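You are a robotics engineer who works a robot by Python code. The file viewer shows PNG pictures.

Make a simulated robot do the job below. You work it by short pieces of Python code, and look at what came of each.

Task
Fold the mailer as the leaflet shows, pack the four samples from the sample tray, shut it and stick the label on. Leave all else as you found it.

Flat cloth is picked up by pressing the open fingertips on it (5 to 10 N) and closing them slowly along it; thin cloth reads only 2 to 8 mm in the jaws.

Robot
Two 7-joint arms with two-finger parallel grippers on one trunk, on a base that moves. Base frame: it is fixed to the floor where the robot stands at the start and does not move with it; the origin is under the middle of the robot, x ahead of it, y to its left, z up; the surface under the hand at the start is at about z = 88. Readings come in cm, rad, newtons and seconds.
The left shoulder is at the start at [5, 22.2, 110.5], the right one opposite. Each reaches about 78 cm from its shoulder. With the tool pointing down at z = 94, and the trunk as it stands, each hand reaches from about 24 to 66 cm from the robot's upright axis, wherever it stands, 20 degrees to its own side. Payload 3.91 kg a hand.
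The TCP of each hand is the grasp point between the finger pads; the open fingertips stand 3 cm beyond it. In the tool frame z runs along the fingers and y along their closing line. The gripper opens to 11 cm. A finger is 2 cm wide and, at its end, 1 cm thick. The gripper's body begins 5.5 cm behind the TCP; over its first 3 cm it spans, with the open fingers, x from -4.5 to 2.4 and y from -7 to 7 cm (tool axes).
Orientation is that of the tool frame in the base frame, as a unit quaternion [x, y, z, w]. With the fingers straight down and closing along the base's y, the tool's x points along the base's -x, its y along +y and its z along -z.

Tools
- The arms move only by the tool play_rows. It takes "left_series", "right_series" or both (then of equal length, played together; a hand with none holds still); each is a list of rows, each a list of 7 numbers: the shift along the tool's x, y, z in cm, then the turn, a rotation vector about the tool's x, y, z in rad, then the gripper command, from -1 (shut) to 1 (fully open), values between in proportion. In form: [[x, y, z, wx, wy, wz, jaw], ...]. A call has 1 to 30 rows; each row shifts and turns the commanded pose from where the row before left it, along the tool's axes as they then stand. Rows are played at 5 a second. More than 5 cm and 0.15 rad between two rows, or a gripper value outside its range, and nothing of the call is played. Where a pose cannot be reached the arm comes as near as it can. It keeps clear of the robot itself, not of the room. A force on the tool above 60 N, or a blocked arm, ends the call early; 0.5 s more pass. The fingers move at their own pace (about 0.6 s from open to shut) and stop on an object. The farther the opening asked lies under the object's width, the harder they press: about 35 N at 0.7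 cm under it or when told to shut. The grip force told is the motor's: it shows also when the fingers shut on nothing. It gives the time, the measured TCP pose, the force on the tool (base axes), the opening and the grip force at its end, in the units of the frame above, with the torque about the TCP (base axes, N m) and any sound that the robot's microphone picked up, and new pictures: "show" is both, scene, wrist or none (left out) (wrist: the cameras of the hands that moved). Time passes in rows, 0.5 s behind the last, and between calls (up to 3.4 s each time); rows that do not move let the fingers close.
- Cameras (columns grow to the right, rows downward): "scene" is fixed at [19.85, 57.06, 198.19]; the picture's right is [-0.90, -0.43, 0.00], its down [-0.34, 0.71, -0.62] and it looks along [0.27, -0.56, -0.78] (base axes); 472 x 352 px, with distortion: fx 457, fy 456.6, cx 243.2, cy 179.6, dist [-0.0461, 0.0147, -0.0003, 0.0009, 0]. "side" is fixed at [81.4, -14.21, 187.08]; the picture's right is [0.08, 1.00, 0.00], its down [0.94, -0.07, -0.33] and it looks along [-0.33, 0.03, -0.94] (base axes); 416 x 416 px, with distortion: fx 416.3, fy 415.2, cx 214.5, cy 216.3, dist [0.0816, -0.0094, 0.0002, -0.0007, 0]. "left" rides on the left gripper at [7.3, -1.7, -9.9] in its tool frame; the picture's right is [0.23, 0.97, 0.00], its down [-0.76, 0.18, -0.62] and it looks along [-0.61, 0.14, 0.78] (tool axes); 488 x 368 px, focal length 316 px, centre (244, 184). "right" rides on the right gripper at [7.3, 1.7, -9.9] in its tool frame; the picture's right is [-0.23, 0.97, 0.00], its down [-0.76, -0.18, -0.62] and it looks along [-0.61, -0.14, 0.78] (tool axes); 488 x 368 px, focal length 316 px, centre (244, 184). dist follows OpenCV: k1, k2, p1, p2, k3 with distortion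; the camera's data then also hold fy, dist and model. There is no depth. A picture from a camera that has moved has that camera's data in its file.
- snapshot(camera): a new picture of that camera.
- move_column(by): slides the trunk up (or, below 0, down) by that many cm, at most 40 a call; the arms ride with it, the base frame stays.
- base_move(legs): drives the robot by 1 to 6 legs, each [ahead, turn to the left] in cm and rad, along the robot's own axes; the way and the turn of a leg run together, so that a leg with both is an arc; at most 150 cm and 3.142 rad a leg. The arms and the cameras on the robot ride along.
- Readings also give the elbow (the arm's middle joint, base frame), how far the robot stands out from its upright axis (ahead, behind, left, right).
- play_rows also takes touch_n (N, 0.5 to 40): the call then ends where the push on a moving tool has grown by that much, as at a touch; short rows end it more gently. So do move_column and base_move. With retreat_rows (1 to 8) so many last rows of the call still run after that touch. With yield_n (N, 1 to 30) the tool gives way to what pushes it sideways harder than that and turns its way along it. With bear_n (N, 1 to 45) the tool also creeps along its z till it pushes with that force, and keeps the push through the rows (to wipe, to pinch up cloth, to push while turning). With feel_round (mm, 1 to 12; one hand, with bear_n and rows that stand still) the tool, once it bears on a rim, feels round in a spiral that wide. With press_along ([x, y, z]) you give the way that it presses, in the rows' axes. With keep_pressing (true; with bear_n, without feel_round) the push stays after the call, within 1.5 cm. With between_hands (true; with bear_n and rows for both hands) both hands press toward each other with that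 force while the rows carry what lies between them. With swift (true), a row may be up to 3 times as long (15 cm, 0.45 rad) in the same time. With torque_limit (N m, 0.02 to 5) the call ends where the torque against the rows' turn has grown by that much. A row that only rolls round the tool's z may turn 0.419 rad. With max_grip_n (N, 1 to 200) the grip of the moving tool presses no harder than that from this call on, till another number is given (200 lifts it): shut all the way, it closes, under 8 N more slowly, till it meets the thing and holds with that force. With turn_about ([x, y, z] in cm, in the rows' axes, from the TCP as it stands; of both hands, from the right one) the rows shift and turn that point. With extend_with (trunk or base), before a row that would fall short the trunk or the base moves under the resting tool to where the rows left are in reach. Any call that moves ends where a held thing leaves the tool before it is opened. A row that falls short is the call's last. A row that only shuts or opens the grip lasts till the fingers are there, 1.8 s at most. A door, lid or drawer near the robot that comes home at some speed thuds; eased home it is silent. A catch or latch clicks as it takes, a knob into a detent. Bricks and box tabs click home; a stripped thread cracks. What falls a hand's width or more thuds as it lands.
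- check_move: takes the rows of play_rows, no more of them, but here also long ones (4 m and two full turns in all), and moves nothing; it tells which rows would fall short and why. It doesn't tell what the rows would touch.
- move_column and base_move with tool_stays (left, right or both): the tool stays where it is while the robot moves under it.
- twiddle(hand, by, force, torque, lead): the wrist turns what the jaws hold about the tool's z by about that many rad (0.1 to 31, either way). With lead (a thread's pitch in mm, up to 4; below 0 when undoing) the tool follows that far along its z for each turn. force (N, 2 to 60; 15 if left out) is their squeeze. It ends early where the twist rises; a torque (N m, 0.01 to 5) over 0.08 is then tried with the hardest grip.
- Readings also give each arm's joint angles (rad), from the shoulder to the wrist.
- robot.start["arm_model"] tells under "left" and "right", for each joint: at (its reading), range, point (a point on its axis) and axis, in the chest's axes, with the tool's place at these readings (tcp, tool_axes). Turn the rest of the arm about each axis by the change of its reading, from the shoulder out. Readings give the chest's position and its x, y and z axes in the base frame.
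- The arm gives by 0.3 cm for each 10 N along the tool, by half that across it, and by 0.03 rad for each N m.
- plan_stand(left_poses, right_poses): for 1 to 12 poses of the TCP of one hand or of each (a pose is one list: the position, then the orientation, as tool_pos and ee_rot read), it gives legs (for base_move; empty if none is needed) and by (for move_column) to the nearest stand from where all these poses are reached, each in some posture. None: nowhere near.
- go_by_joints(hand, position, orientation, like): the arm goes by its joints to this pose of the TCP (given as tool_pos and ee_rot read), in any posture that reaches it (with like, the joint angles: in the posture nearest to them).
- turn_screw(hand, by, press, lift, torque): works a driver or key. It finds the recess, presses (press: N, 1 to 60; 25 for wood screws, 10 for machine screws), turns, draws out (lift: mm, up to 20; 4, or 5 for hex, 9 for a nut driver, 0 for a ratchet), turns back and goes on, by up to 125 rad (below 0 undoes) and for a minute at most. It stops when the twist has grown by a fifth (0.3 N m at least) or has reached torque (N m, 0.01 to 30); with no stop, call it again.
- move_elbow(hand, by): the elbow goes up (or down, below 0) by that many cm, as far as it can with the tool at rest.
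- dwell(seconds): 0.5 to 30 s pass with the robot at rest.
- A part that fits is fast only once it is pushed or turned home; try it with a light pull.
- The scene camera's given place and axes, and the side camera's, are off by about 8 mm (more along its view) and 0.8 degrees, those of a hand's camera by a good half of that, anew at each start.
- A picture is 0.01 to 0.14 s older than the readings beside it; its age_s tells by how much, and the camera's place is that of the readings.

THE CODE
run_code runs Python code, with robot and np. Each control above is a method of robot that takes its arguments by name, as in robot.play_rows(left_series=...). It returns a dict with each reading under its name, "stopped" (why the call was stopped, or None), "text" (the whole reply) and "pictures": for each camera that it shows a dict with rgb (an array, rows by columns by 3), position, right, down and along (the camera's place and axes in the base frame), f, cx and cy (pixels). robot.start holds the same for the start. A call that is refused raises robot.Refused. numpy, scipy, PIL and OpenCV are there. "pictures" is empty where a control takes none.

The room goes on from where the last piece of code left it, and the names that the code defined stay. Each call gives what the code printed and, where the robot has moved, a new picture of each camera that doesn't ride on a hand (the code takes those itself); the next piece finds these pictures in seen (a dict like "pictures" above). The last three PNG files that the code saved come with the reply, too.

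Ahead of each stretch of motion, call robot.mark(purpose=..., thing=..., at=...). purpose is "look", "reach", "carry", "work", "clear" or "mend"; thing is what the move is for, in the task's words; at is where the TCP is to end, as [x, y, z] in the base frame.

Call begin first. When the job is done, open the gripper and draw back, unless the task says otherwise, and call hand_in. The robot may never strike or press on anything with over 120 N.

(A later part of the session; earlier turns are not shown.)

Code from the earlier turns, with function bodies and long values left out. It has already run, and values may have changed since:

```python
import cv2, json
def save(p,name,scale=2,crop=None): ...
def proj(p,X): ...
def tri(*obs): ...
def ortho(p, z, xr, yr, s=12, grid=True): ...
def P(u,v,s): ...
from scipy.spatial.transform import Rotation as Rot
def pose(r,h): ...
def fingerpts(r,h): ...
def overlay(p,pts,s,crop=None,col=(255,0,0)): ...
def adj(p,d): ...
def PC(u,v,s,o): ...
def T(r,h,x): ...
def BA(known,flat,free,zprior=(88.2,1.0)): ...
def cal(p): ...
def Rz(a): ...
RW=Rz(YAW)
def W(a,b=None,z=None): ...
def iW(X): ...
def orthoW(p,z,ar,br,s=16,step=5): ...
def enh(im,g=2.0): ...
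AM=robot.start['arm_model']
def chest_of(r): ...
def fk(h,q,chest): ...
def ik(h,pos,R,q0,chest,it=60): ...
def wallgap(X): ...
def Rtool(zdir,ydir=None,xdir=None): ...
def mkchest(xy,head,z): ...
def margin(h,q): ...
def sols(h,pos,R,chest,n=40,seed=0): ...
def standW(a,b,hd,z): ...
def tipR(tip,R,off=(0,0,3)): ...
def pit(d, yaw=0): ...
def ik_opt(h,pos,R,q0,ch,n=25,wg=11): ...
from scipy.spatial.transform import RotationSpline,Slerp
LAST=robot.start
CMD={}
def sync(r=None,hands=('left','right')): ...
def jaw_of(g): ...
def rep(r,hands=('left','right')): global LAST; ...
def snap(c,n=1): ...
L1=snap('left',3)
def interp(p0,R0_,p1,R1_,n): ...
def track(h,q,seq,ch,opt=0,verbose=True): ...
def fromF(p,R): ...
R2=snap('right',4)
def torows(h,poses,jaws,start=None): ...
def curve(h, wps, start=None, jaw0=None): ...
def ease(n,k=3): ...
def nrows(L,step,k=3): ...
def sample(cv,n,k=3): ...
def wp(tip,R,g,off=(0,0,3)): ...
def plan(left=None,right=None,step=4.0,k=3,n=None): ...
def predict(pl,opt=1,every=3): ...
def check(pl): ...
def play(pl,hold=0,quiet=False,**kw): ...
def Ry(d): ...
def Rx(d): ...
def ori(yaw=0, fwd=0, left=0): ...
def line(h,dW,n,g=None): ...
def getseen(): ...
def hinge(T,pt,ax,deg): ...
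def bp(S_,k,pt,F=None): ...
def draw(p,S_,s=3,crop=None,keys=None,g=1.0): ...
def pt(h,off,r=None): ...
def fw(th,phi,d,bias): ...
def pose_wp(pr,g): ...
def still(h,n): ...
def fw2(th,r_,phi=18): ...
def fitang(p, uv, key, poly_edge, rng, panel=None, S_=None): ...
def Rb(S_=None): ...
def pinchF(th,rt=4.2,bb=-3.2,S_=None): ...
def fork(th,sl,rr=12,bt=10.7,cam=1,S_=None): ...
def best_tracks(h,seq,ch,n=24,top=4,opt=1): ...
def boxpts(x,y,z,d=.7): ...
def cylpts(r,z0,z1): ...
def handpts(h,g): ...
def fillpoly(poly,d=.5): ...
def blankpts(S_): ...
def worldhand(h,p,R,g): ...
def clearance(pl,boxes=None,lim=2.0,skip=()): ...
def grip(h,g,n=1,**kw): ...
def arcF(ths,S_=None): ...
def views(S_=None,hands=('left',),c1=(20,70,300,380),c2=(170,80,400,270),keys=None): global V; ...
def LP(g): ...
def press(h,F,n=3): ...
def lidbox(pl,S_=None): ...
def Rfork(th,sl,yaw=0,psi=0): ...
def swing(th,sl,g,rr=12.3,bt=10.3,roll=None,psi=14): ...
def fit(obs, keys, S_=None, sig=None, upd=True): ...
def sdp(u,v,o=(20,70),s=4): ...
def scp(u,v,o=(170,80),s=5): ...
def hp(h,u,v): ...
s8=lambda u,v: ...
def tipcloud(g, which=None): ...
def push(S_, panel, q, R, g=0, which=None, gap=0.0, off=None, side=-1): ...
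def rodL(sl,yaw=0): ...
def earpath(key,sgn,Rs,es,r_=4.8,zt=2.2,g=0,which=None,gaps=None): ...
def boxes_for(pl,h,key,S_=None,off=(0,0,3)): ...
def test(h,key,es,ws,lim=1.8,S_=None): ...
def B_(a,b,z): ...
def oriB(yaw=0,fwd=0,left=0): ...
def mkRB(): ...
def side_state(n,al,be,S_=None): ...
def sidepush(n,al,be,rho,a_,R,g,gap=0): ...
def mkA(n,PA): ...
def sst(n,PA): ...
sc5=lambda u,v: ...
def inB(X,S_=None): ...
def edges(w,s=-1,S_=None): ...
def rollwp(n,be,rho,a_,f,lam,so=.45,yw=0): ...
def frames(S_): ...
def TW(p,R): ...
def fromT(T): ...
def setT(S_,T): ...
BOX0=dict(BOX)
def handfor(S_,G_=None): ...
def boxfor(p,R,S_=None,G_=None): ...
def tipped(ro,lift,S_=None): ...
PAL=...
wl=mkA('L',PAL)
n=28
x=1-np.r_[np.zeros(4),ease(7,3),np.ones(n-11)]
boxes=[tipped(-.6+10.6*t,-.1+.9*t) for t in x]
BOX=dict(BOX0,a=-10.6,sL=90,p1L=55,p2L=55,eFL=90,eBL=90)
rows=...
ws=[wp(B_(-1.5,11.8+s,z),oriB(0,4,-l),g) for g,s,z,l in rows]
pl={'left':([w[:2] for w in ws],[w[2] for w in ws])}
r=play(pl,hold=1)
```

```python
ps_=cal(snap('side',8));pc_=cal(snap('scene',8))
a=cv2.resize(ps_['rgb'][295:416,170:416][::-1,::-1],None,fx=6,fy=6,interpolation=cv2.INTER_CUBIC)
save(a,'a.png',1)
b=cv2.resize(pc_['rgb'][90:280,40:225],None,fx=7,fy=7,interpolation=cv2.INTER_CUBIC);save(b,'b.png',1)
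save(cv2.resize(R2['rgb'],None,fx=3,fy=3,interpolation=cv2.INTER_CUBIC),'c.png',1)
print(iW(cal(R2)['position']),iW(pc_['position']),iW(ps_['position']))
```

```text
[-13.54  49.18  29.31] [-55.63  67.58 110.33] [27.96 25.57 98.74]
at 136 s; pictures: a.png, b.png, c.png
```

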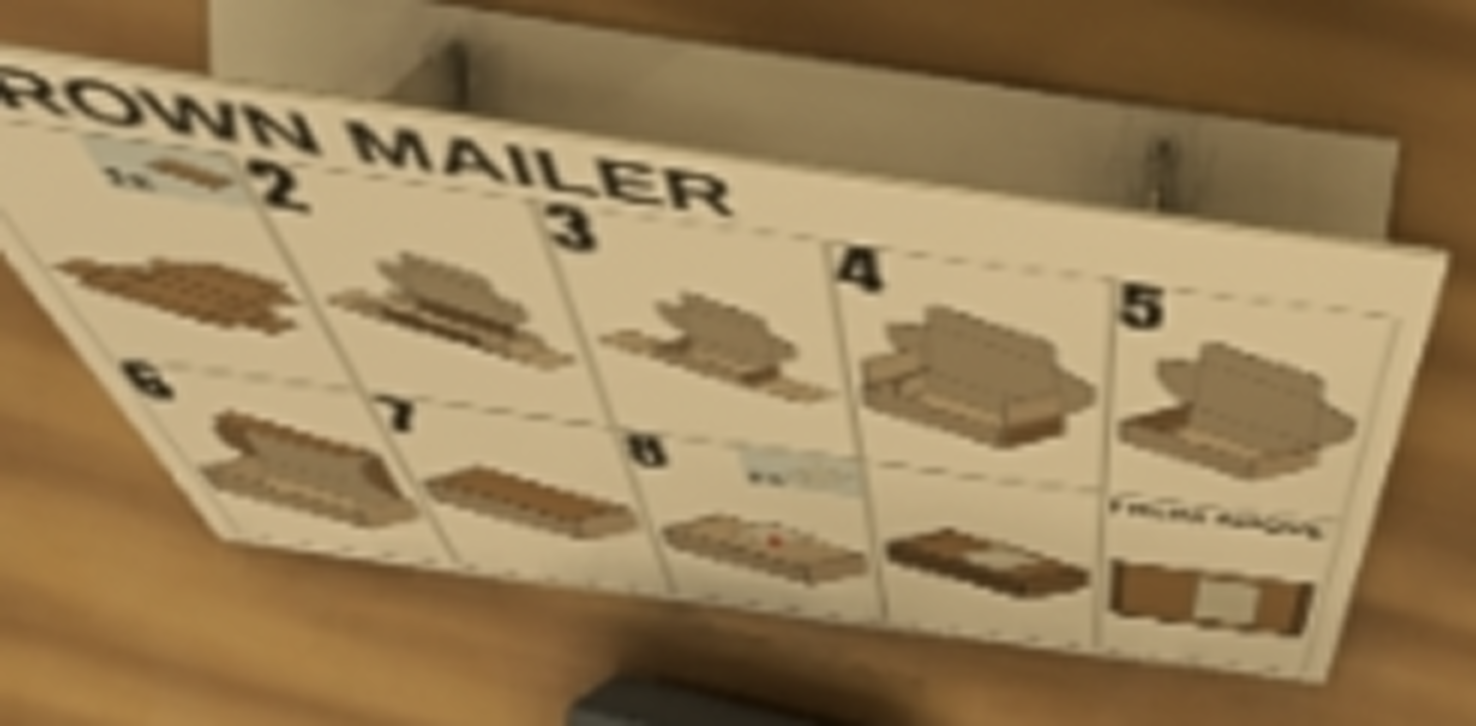

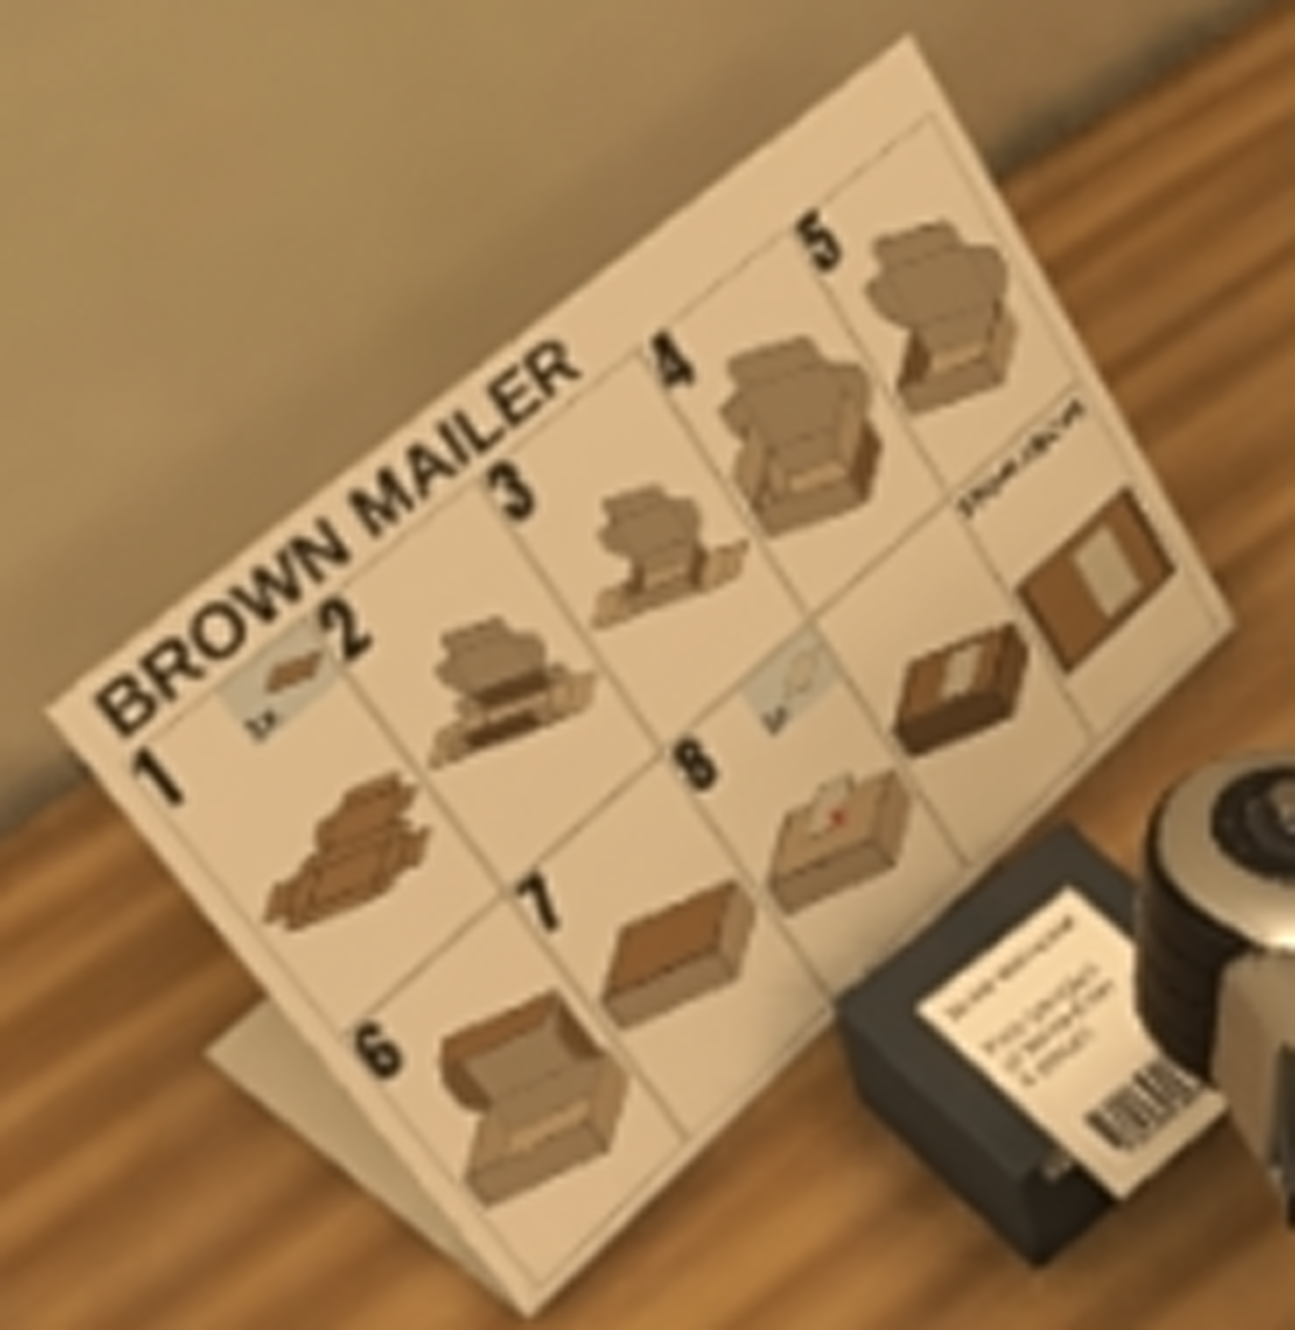

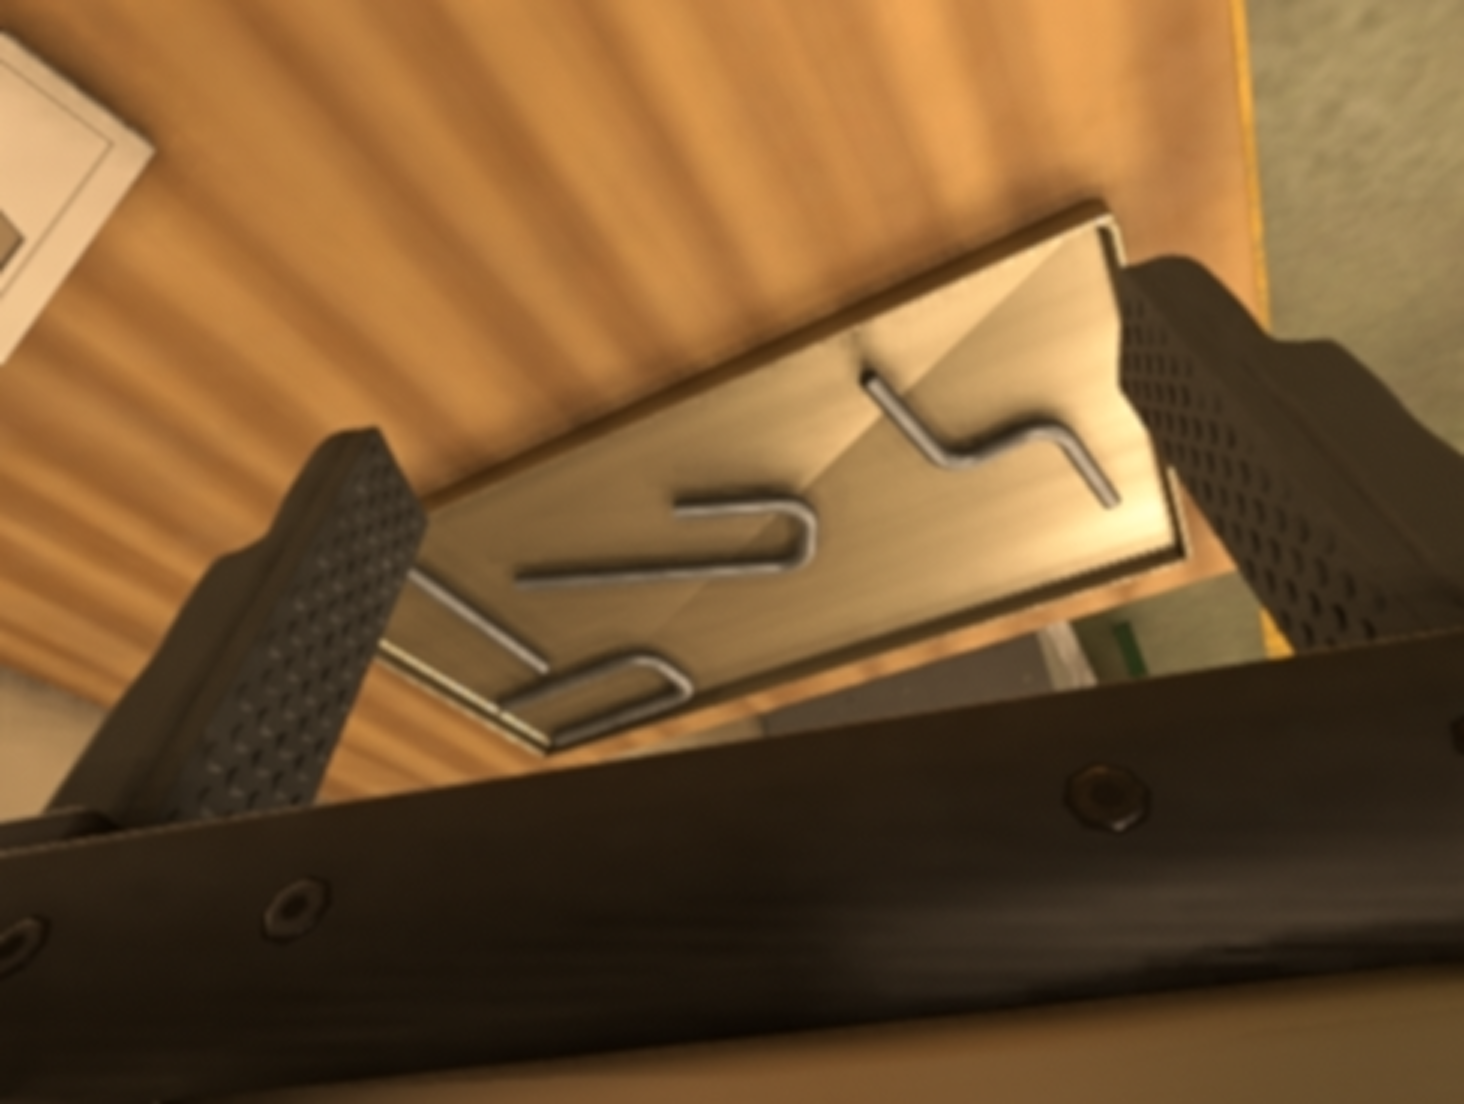

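```python
save(orthoW(cal(R2),.9,(-28,32),(50,115),s=16),'a.png',1)
save(orthoW(pc_,.9,(-28,32),(40,115),s=14),'b.png',1)
save(np.hstack([cv2.resize(L1['rgb'],None,fx=2,fy=2,interpolation=cv2.INTER_CUBIC)]),'c.png',1)
for X in [(-12,47,0),(-12,59,0),(-12,71,0),(-20,71,7),(-4,71,7),(-4,47,7),(-4,59,25)]: print(X,proj(ps_,W(X)).round(),proj(pc_,W(X)).round())
for h in AM: print(h,[np.round(j['range'],2) for j in AM[h]['joints']] if isinstance(AM[h],dict) and 'joints' in AM[h] else str(AM[h])[:600])
```

```text
(-12, 47, 0) [351. 232.] [192. 308.]
(-12, 59, 0) [401. 247.] [153. 339.]
(-12, 71, 0) [454. 263.] [111. 372.]
(-20, 71, 7) [476. 223.] [123. 392.]
(-4, 71, 7) [467. 290.] [ 86. 336.]
(-4, 47, 7) [353. 255.] [170. 274.]
(-4, 59, 25) [452. 251.] [112. 268.]
left {'at': [1.89386, 0.15603, -1.4022, 1.46869, -1.26711, 1.8113, -1.76453], 'range': [[-1.15192, 2.96706], [-0.40143, 2.56563], [-2.56563, 2.56563], [0.03491, 2.51327], [-2.86234, 2.86234], [-2.00713, 2.00713], [-3.00197, 3.00197]], 'point': [[5.0, 15.78, 0.0], [5.0, 22.22, 0.0], [13.36, 23.61, 2.8], [33.06, 24.9, 9.75], [36.63, 16.63, 12.53], [40.29, -2.03, 17.2], [40.29, -2.04, 11.7]], 'axis': [[0.0, -1.0, 0.0], [-0.3175, 0.0, 0.9483], [-0.9367, -0.1554, -0.3137], [0.3377, -0.1657, -0.9265], [-0.187, 0.9529, -0.2386], [0.9813, 0.1927, 0.0005], [-0.0006, 0.0004, 1.0]], 'slides': [False, False, F
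right {'at': [-0.05341, 2.22111, 0.02286, 2.00905, 2.16037, -1.2781, 0.37472], 'range': [[-1.15192, 2.96706], [-0.40143, 2.56563], [-2.56563, 2.56563], [0.03491, 2.51327], [-2.86234, 2.86234], [-2.00713, 2.00713], [-3.00197, 3.00197]], 'point': [[5.0, -15.78, 0.0], [5.0, -22.22, 0.0], [5.29, -29.33, 5.4], [7.96, -45.88, 17.92], [17.08, -44.08, 16.33], [34.53, -37.22, 10.68], [34.53, -37.22, 5.18]], 'axis': [[0.0, -1.0, 0.0], [-0.9986, 0.0, 0.0533], [0.0323, -0.7959, 0.6045], [0.0195, 0.6052, 0.7958], [0.8911, 0.3504, -0.2884], [0.3659, -0.9306, 0.0001], [0.0002, 0.0, -1.0]], 'slides': [False, False,
at 136 s; pictures: a.png, b.png, c.png
```

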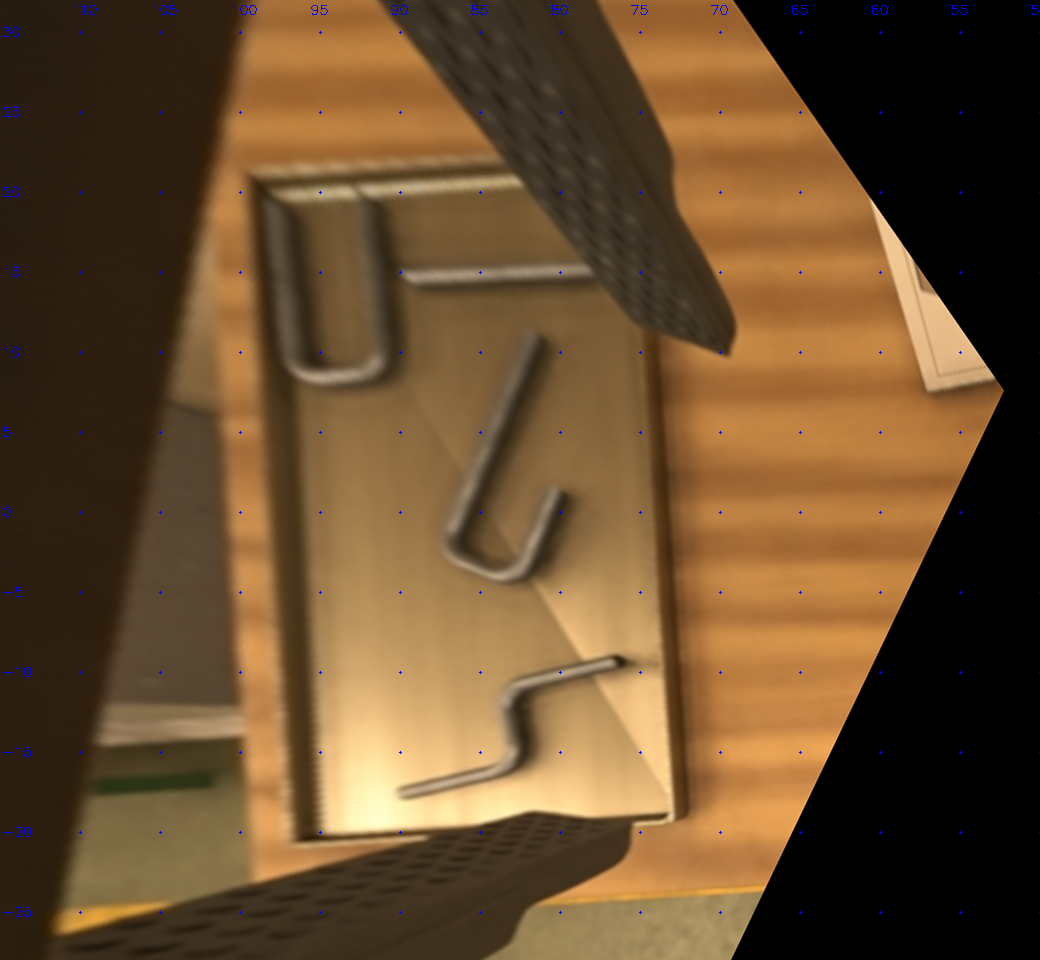

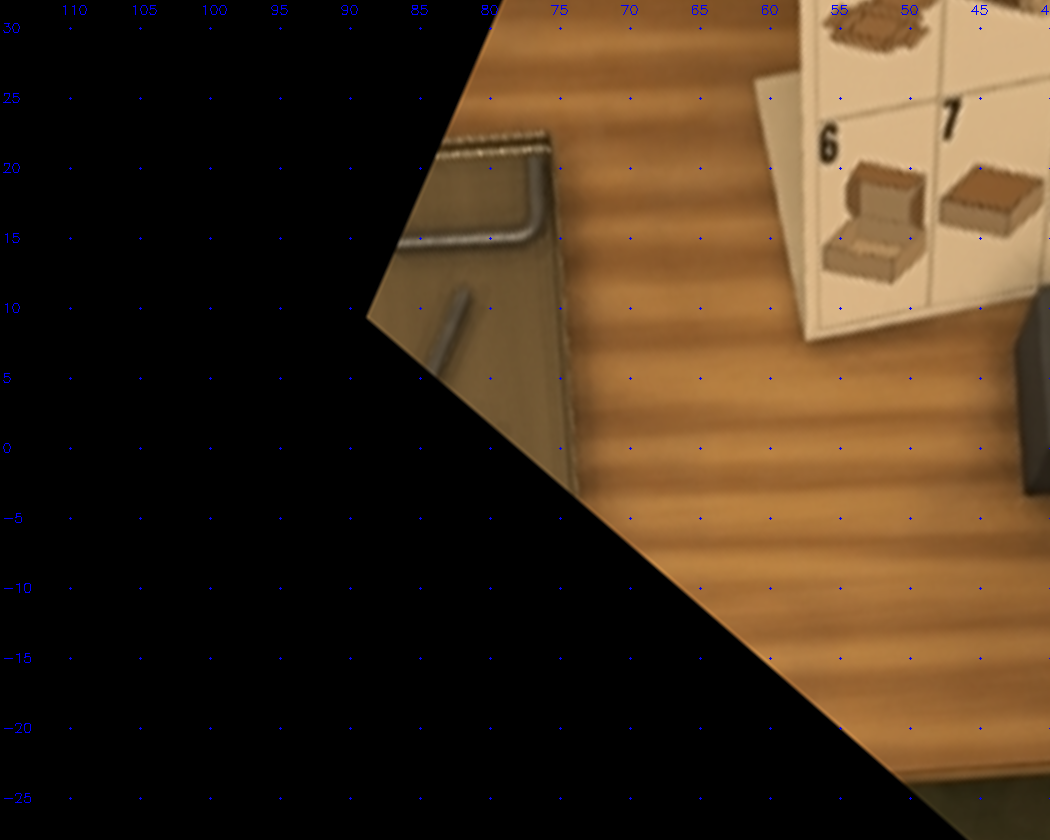

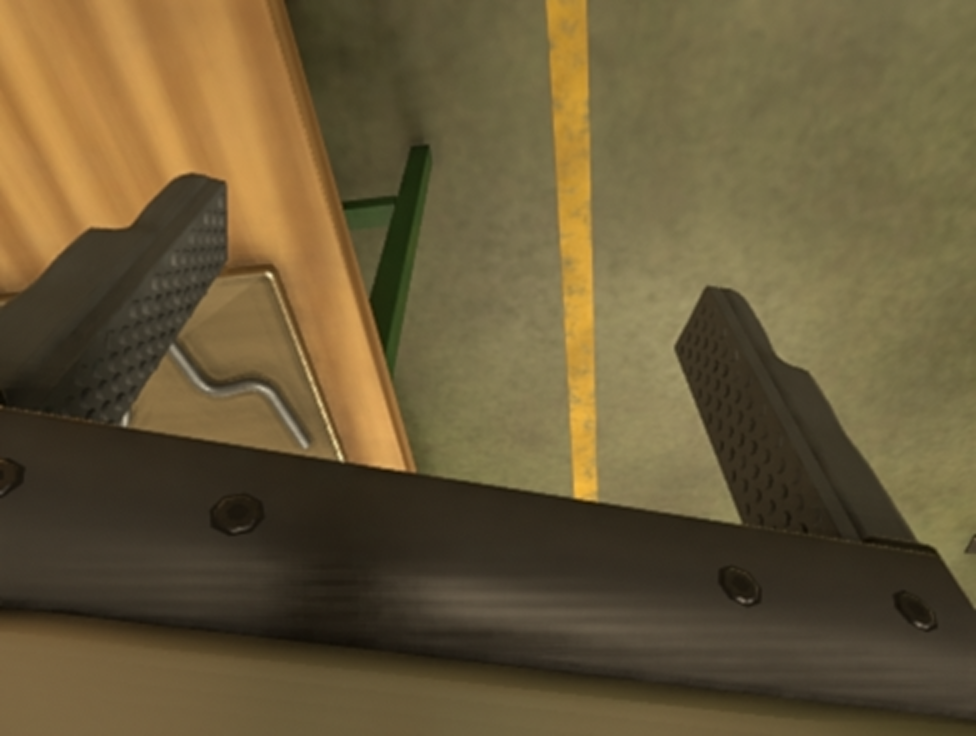

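```python
pL,RL=pose(LAST,'left');pR,RR_=pose(LAST,'right')
robot.mark(purpose='clear',thing='side walls of the mailer',at=pL.tolist())
pl={'left':([(pL,RL)]*2,[jaw_of(3.2)]*2),'right':([(pR,RR_)]*2,[jaw_of(3.2)]*2)}
r=play(pl)
BOX.update(a=-10.65,b=-3.05)
views(BOX,['left','right'],c2=(170,50,400,270),keys=[])
```

```text
t 137.1 stopped: None []
  left tip [-13.55   8.33   2.08] z [ 0.06  0.01 -1.  ] y [-0.12  0.99 -0.  ] F [ 0.72  0.09 -0.1 ] T [0.02 0.01 0.01] gap 3.19 grip 0.2
     q [ 1.46 -0.09 -1.78  1.54 -1.73  1.38 -1.3 ] elbow [-12.9  36.3  30.1] wallgap 73.9
  right tip [-11.07 -14.72   1.33] z [ 0.06 -0.   -1.  ] y [-0.12  0.99 -0.01] F [-0.67  0.04  0.9 ] T [ 0.03 -0.03  0.04] gap 3.16 grip 0.0
     q [ 0.89  1.23 -1.13  1.95  1.26 -1.41  0.5 ] elbow [-36.8 -29.5  27.3] wallgap 9.6
  stand [-48.31  20.96] -3.3 chest z 121.51
  TEXT ["left joints allow a turn about the tool's z of: [1.571, -4.712]", "right joints allow a turn about the tool's z of: [2.443, -3.491]"]
  err left [-0.04  0.04  0.24] [-0.41  0.25 -0.24]
  err right [-0.11 -0.08 -0.16] [0. 0. 0.]
at 137 s; pictures: scene, side, a.png, b.png, c.png
```

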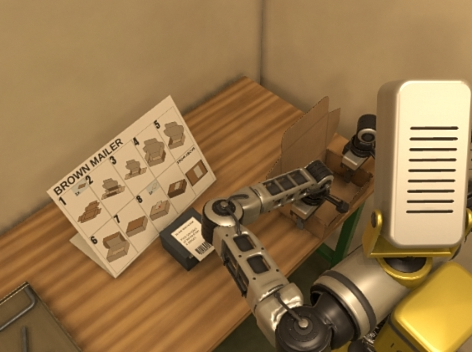

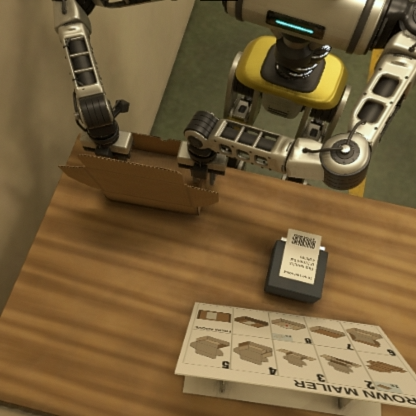

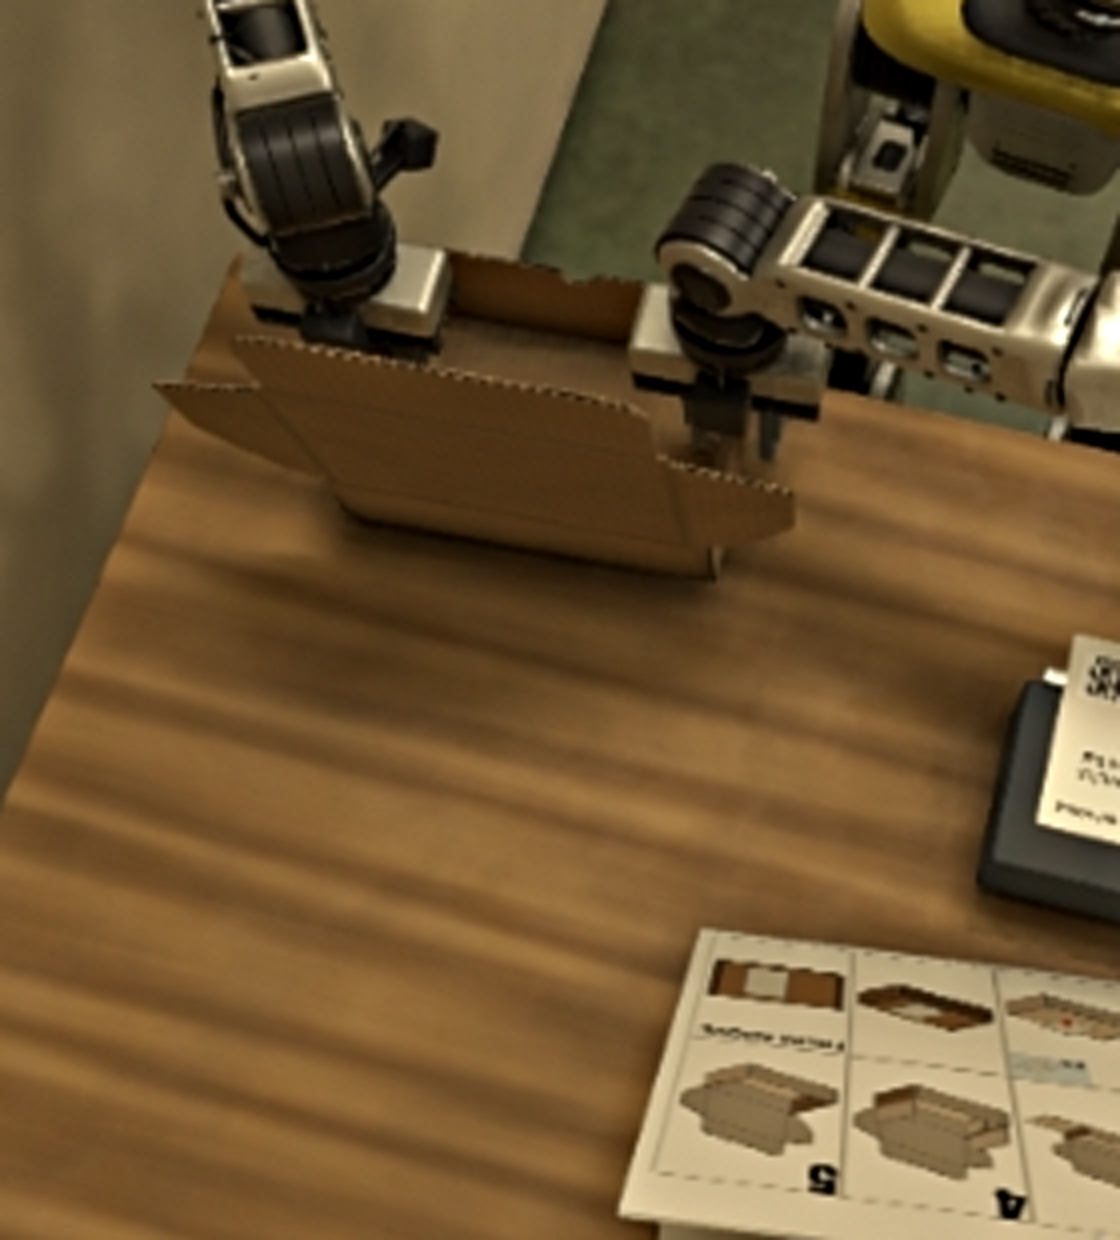

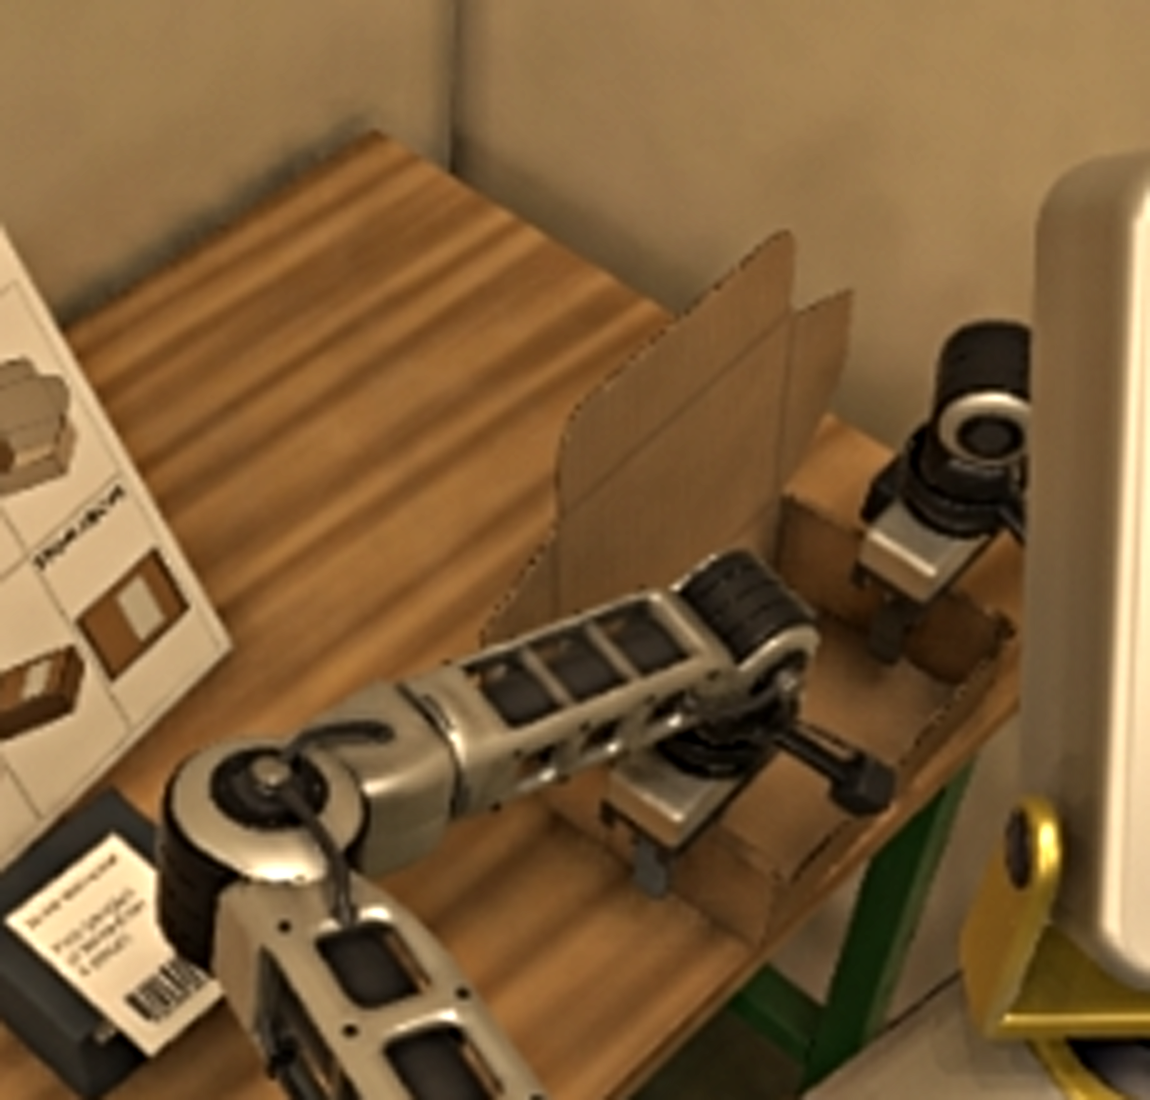

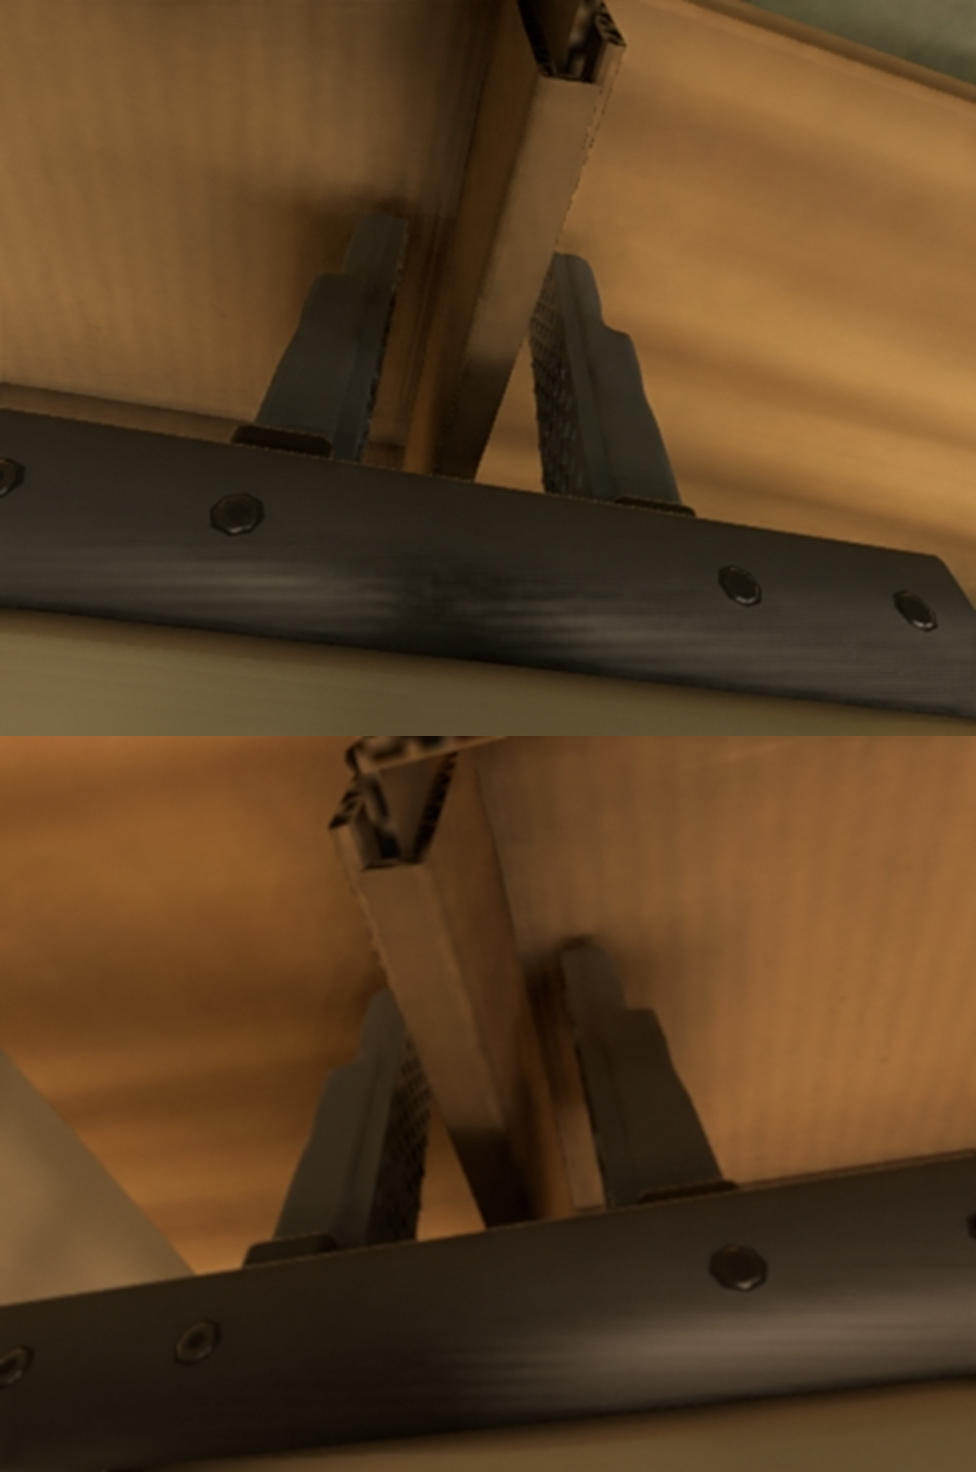

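```python
O=[sdp(155,385)+('dR',(27,-16.95)),sdp(794,494)+('dL',(27,16.95)),sdp(795,523)+('dL',(21.7,16.9)),sdp(450,375)+('T',[(36.7,-8),(36.7,8)]),sdp(300,345)+('T',[(36.7,-8),(36.7,8)]),sdp(600,402)+('T',[(36.7,-8),(36.7,8)]),sdp(530,547)+('base',[(7.55,-11.8),(7.55,11.8)]),sdp(716,579)+('base',(7.75,11.9)),
   sc5(851,289)+('dR',(27,-16.95)),sc5(793,313)+('L',(29.9,-10.7)),sc5(558,514)+('L',(29.9,10.7))]
fit(O,['a','b','yaw','B','L'],sig=dict(a=.2,b=.15,yaw=.3,B=2,L=3))
print(inB(pt('left',(0,0,3))),inB(pt('right',(0,0,3))))
def pinch(S_,panel,q,zdir,xdir,g,back=0):
    F=frames(S_)[panel];z=np.array([*zdir,0.]);z/=np.linalg.norm(z);x=np.array([*xdir,0.]);x-=z*(x@z);x/=np.linalg.norm(x)
    R=RW@F[:3,:3]@np.stack([x,np.cross(z,x),z],1)
    return wp(bp(S_,panel,np.array([*q,0])-back*z),R,g)
def dust(n,d,g,back=0,phi=15,u=9.6,v=4.2,S_=None):
    s=1 if n=='L' else -1;c,sn=np.cos(np.radians(phi)),np.sin(np.radians(phi))
    return pinch(dict(S_ or BOX,**{'d'+n:d}),'d'+n,(14.9+u,s*(10.7+v)),(-c,-s*sn),(-sn,s*c),g,back)
def mid(R0,R1,t): return Slerp([0,1],Rot.from_matrix([R0,R1]))(t).as_matrix()
WD={}
for h,n,s in(('left','L',1),('right','R',-1)):
    w2=dust(n,0,4.5,5.2);w3=dust(n,0,4.5,0);R0=CMD[h][1]
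    WD[h]=[wp(B_(-1.5,s*11.55,9.3),mid(R0,w2[1],.04),3.6),wp(B_(0,s*13.8,17),mid(R0,w2[1],.45),4.5),wp(B_(4.5,s*16,22.3),mid(R0,w2[1],.85),4.5),w2,w3]
pl=plan(**WD,step=4);clearance(pl,lim=2.5);check(pl)
ch=chest_of(LAST)
ds=np.r_[0,ease(14,3)]*103
pl2={h:([dust(n,d,0)[:2] for d in ds],[-1.]*len(ds)) for h,n in(('left','L'),('right','R'))}
clearance(pl2,[dict(BOX,dL=d,dR=d) for d in ds],lim=3,skip=[('left','fingers'),('right','fingers')])
predict({h:(pl[h][0]+pl2[h][0],None) for h in pl})
```

```text
fit {'a': -10.74, 'b': -2.88, 'yaw': 6.94, 'B': 86.77, 'L': -2.37} res [-0.2 -0.9 -0.9 -0.1 -0.8 -0.1  0.3 -0.4  0.2  0.4 -0.   0.9 -0.1 -0.2 -0.3 -1.7 -1.3  0.9]
[-1.43 11.47  2.08] [ -1.76 -11.72   1.33]
 clearance<2.5: {'left/fingers/eBL': (1.8, 0), 'left/fingers/eFL': (1.5, 0), 'left/fingers/sL': (1.3, 0), 'left/fingers/p1L': (1.3, 0), 'left/fingers/p2L': (1.3, 0), 'right/fingers/eBR': (2.0, 0), 'right/fingers/eFR': (1.6, 0), 'right/fingers/sR': (1.4, 0), 'right/fingers/p1R': (1.1, 0), 'right/fingers/p2R': (1.1, 0), 'left/fingers/dL': (2.0, 15), 'right/fingers/dR': (2.0, 12)}
 pred left 17 rows [ 1.53  0.45 -1.41  1.59 -1.47  1.44 -2.97] e 0.476 margin 0.03 wallgap 47 elbow [-14.  52.  33.] wrist [-1. 26. 37.]
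 pred right 17 rows [ 1.72  0.89 -1.67  1.13  1.92 -1.71 -1.48] e 0.000 margin 0.14 wallgap 9 elbow [-26. -25.  36.] wrist [  3. -22.  38.]
left hand would fall short: row 14, 15 (row 14: joint 7 at its end (1 is at the shoulder); short by 2.7 cm and 0.105 rad; another posture of the arm reaches the last pose; with extend_with the robot looks for a place from which the rows are in reach)
 clearance<3.0: {'left/body/T': (1.5, 14), 'right/body/T': (1.5, 14), 'hands': (2.5, 14)}
 pred left 32 rows [ 1.89 -0.16 -1.75  1.31 -1.36  1.5  -1.3 ] e 0.476 margin 0.03 wallgap 44 elbow [-15.  34.  42.] wrist [-10.   6.  39.]
 pred right 32 rows [ 1.89  1.1  -1.78  1.87  1.6  -1.5   0.81] e 0.000 margin 0.14 wallgap 9 elbow [-32. -28.  38.] wrist [ -8. -11.  39.]
at 137 s; pictures: scene, side
```

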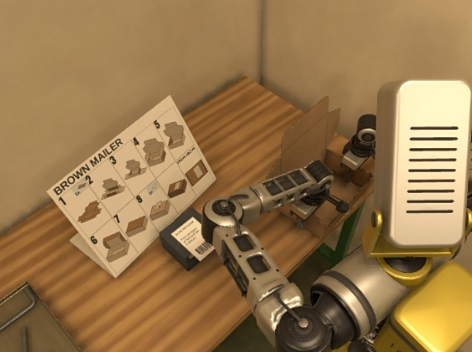

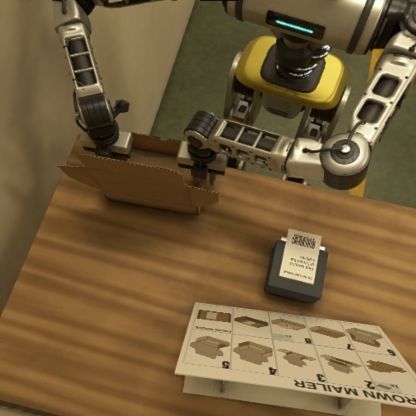

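```python
def dust0(n,g,back,dpos=2,dori=16):
    w=dust(n,dpos,g,back);R=dust(n,dori,g,back)[1];tip=w[0]+w[1][:,2]*1.5
    return (tip-R[:,2]*1.5,R,w[2])
for h,n,s in(('left','L',1),('right','R',-1)):
    w2=dust0(n,4.8,5.0);w3=dust0(n,4.8,0);R0=CMD[h][1]
    WD[h]=[wp(B_(-1.5,s*11.58,9.3),mid(R0,w2[1],.04),3.6),wp(B_(0,s*13.8,17),mid(R0,w2[1],.45),4.5),wp(B_(4.2,s*16,22.3),mid(R0,w2[1],.85),4.8),w2,w3]
pl=plan(**WD,step=4);clearance(pl,lim=2.5);check(pl)
```

```text
clearance<2.5: {'left/fingers/eBL': (1.8, 0), 'left/fingers/eFL': (1.5, 0), 'left/fingers/sL': (1.3, 0), 'left/fingers/p1L': (1.3, 1), 'left/fingers/p2L': (1.3, 1), 'right/fingers/eBR': (2.0, 0), 'right/fingers/eFR': (1.6, 0), 'right/fingers/sR': (1.4, 0), 'right/fingers/p1R': (1.1, 0), 'right/fingers/p2R': (1.1, 0), 'left/fingers/dL': (1.9, 12), 'right/fingers/dR': (1.8, 14), 'left/body/T': (2.5, 14), 'right/body/T': (2.5, 14)}
 pred left 15 rows [ 1.62  0.24 -1.47  1.52 -1.48  1.44 -2.96] e 0.000 margin 0.03 wallgap 47 elbow [-12.  46.  35.] wrist [-4. 18. 38.]
 pred right 15 rows [ 1.68  0.96 -1.58  1.23  1.86 -1.67 -1.16] e 0.000 margin 0.18 wallgap 9 elbow [-27. -26.  36.] wrist [  1. -22.  38.]
every row is in reach
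at 137 s; pictures: scene, side
```

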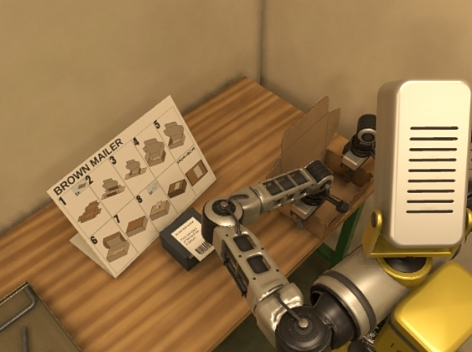

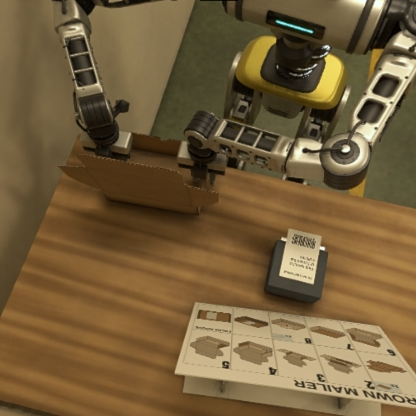

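```python
robot.mark(purpose='reach',thing="dust flaps of the mailer's lid",at=WD['left'][-1][0].tolist())
r=play(pl)
views(BOX,['left','right'],c2=(170,50,400,270))
```

```text
t 140.6 stopped: None []
  left tip [-3.7  12.83 17.23] z [-0.   -0.25 -0.97] y [ 0.92  0.39 -0.1 ] F [-0.55 -0.23  0.1 ] T [-0.    0.01  0.01] gap 4.76 grip 0.0
     q [ 1.58  0.23 -1.41  1.5  -1.51  1.49 -2.96] elbow [-12.3  45.6  33.5] wallgap 83.2
  right tip [ -0.24 -16.58  16.92] z [-0.06  0.24 -0.97] y [-0.98  0.16  0.1 ] F [0.14 0.71 0.3 ] T [ 0.04 -0.01 -0.01] gap 4.74 grip 0.0
     q [ 1.46  0.93 -1.2   1.23  1.67 -1.82 -1.13] elbow [-26.5 -25.9  31.7] wallgap 12.5
  stand [-48.31  20.96] -3.3 chest z 121.09
  TEXT ["left joints allow a turn about the tool's z of: [0.0, -5.934]", "right joints allow a turn about the tool's z of: [4.189, -1.745]"]
  err left [ 0.09 -0.15  0.08] [-0.08  0.53 -0.07]
  err right [-0.06  0.03 -0.23] [-0.06  0.4   0.04]
at 141 s; pictures: scene, side, a.png, b.png, c.png
```

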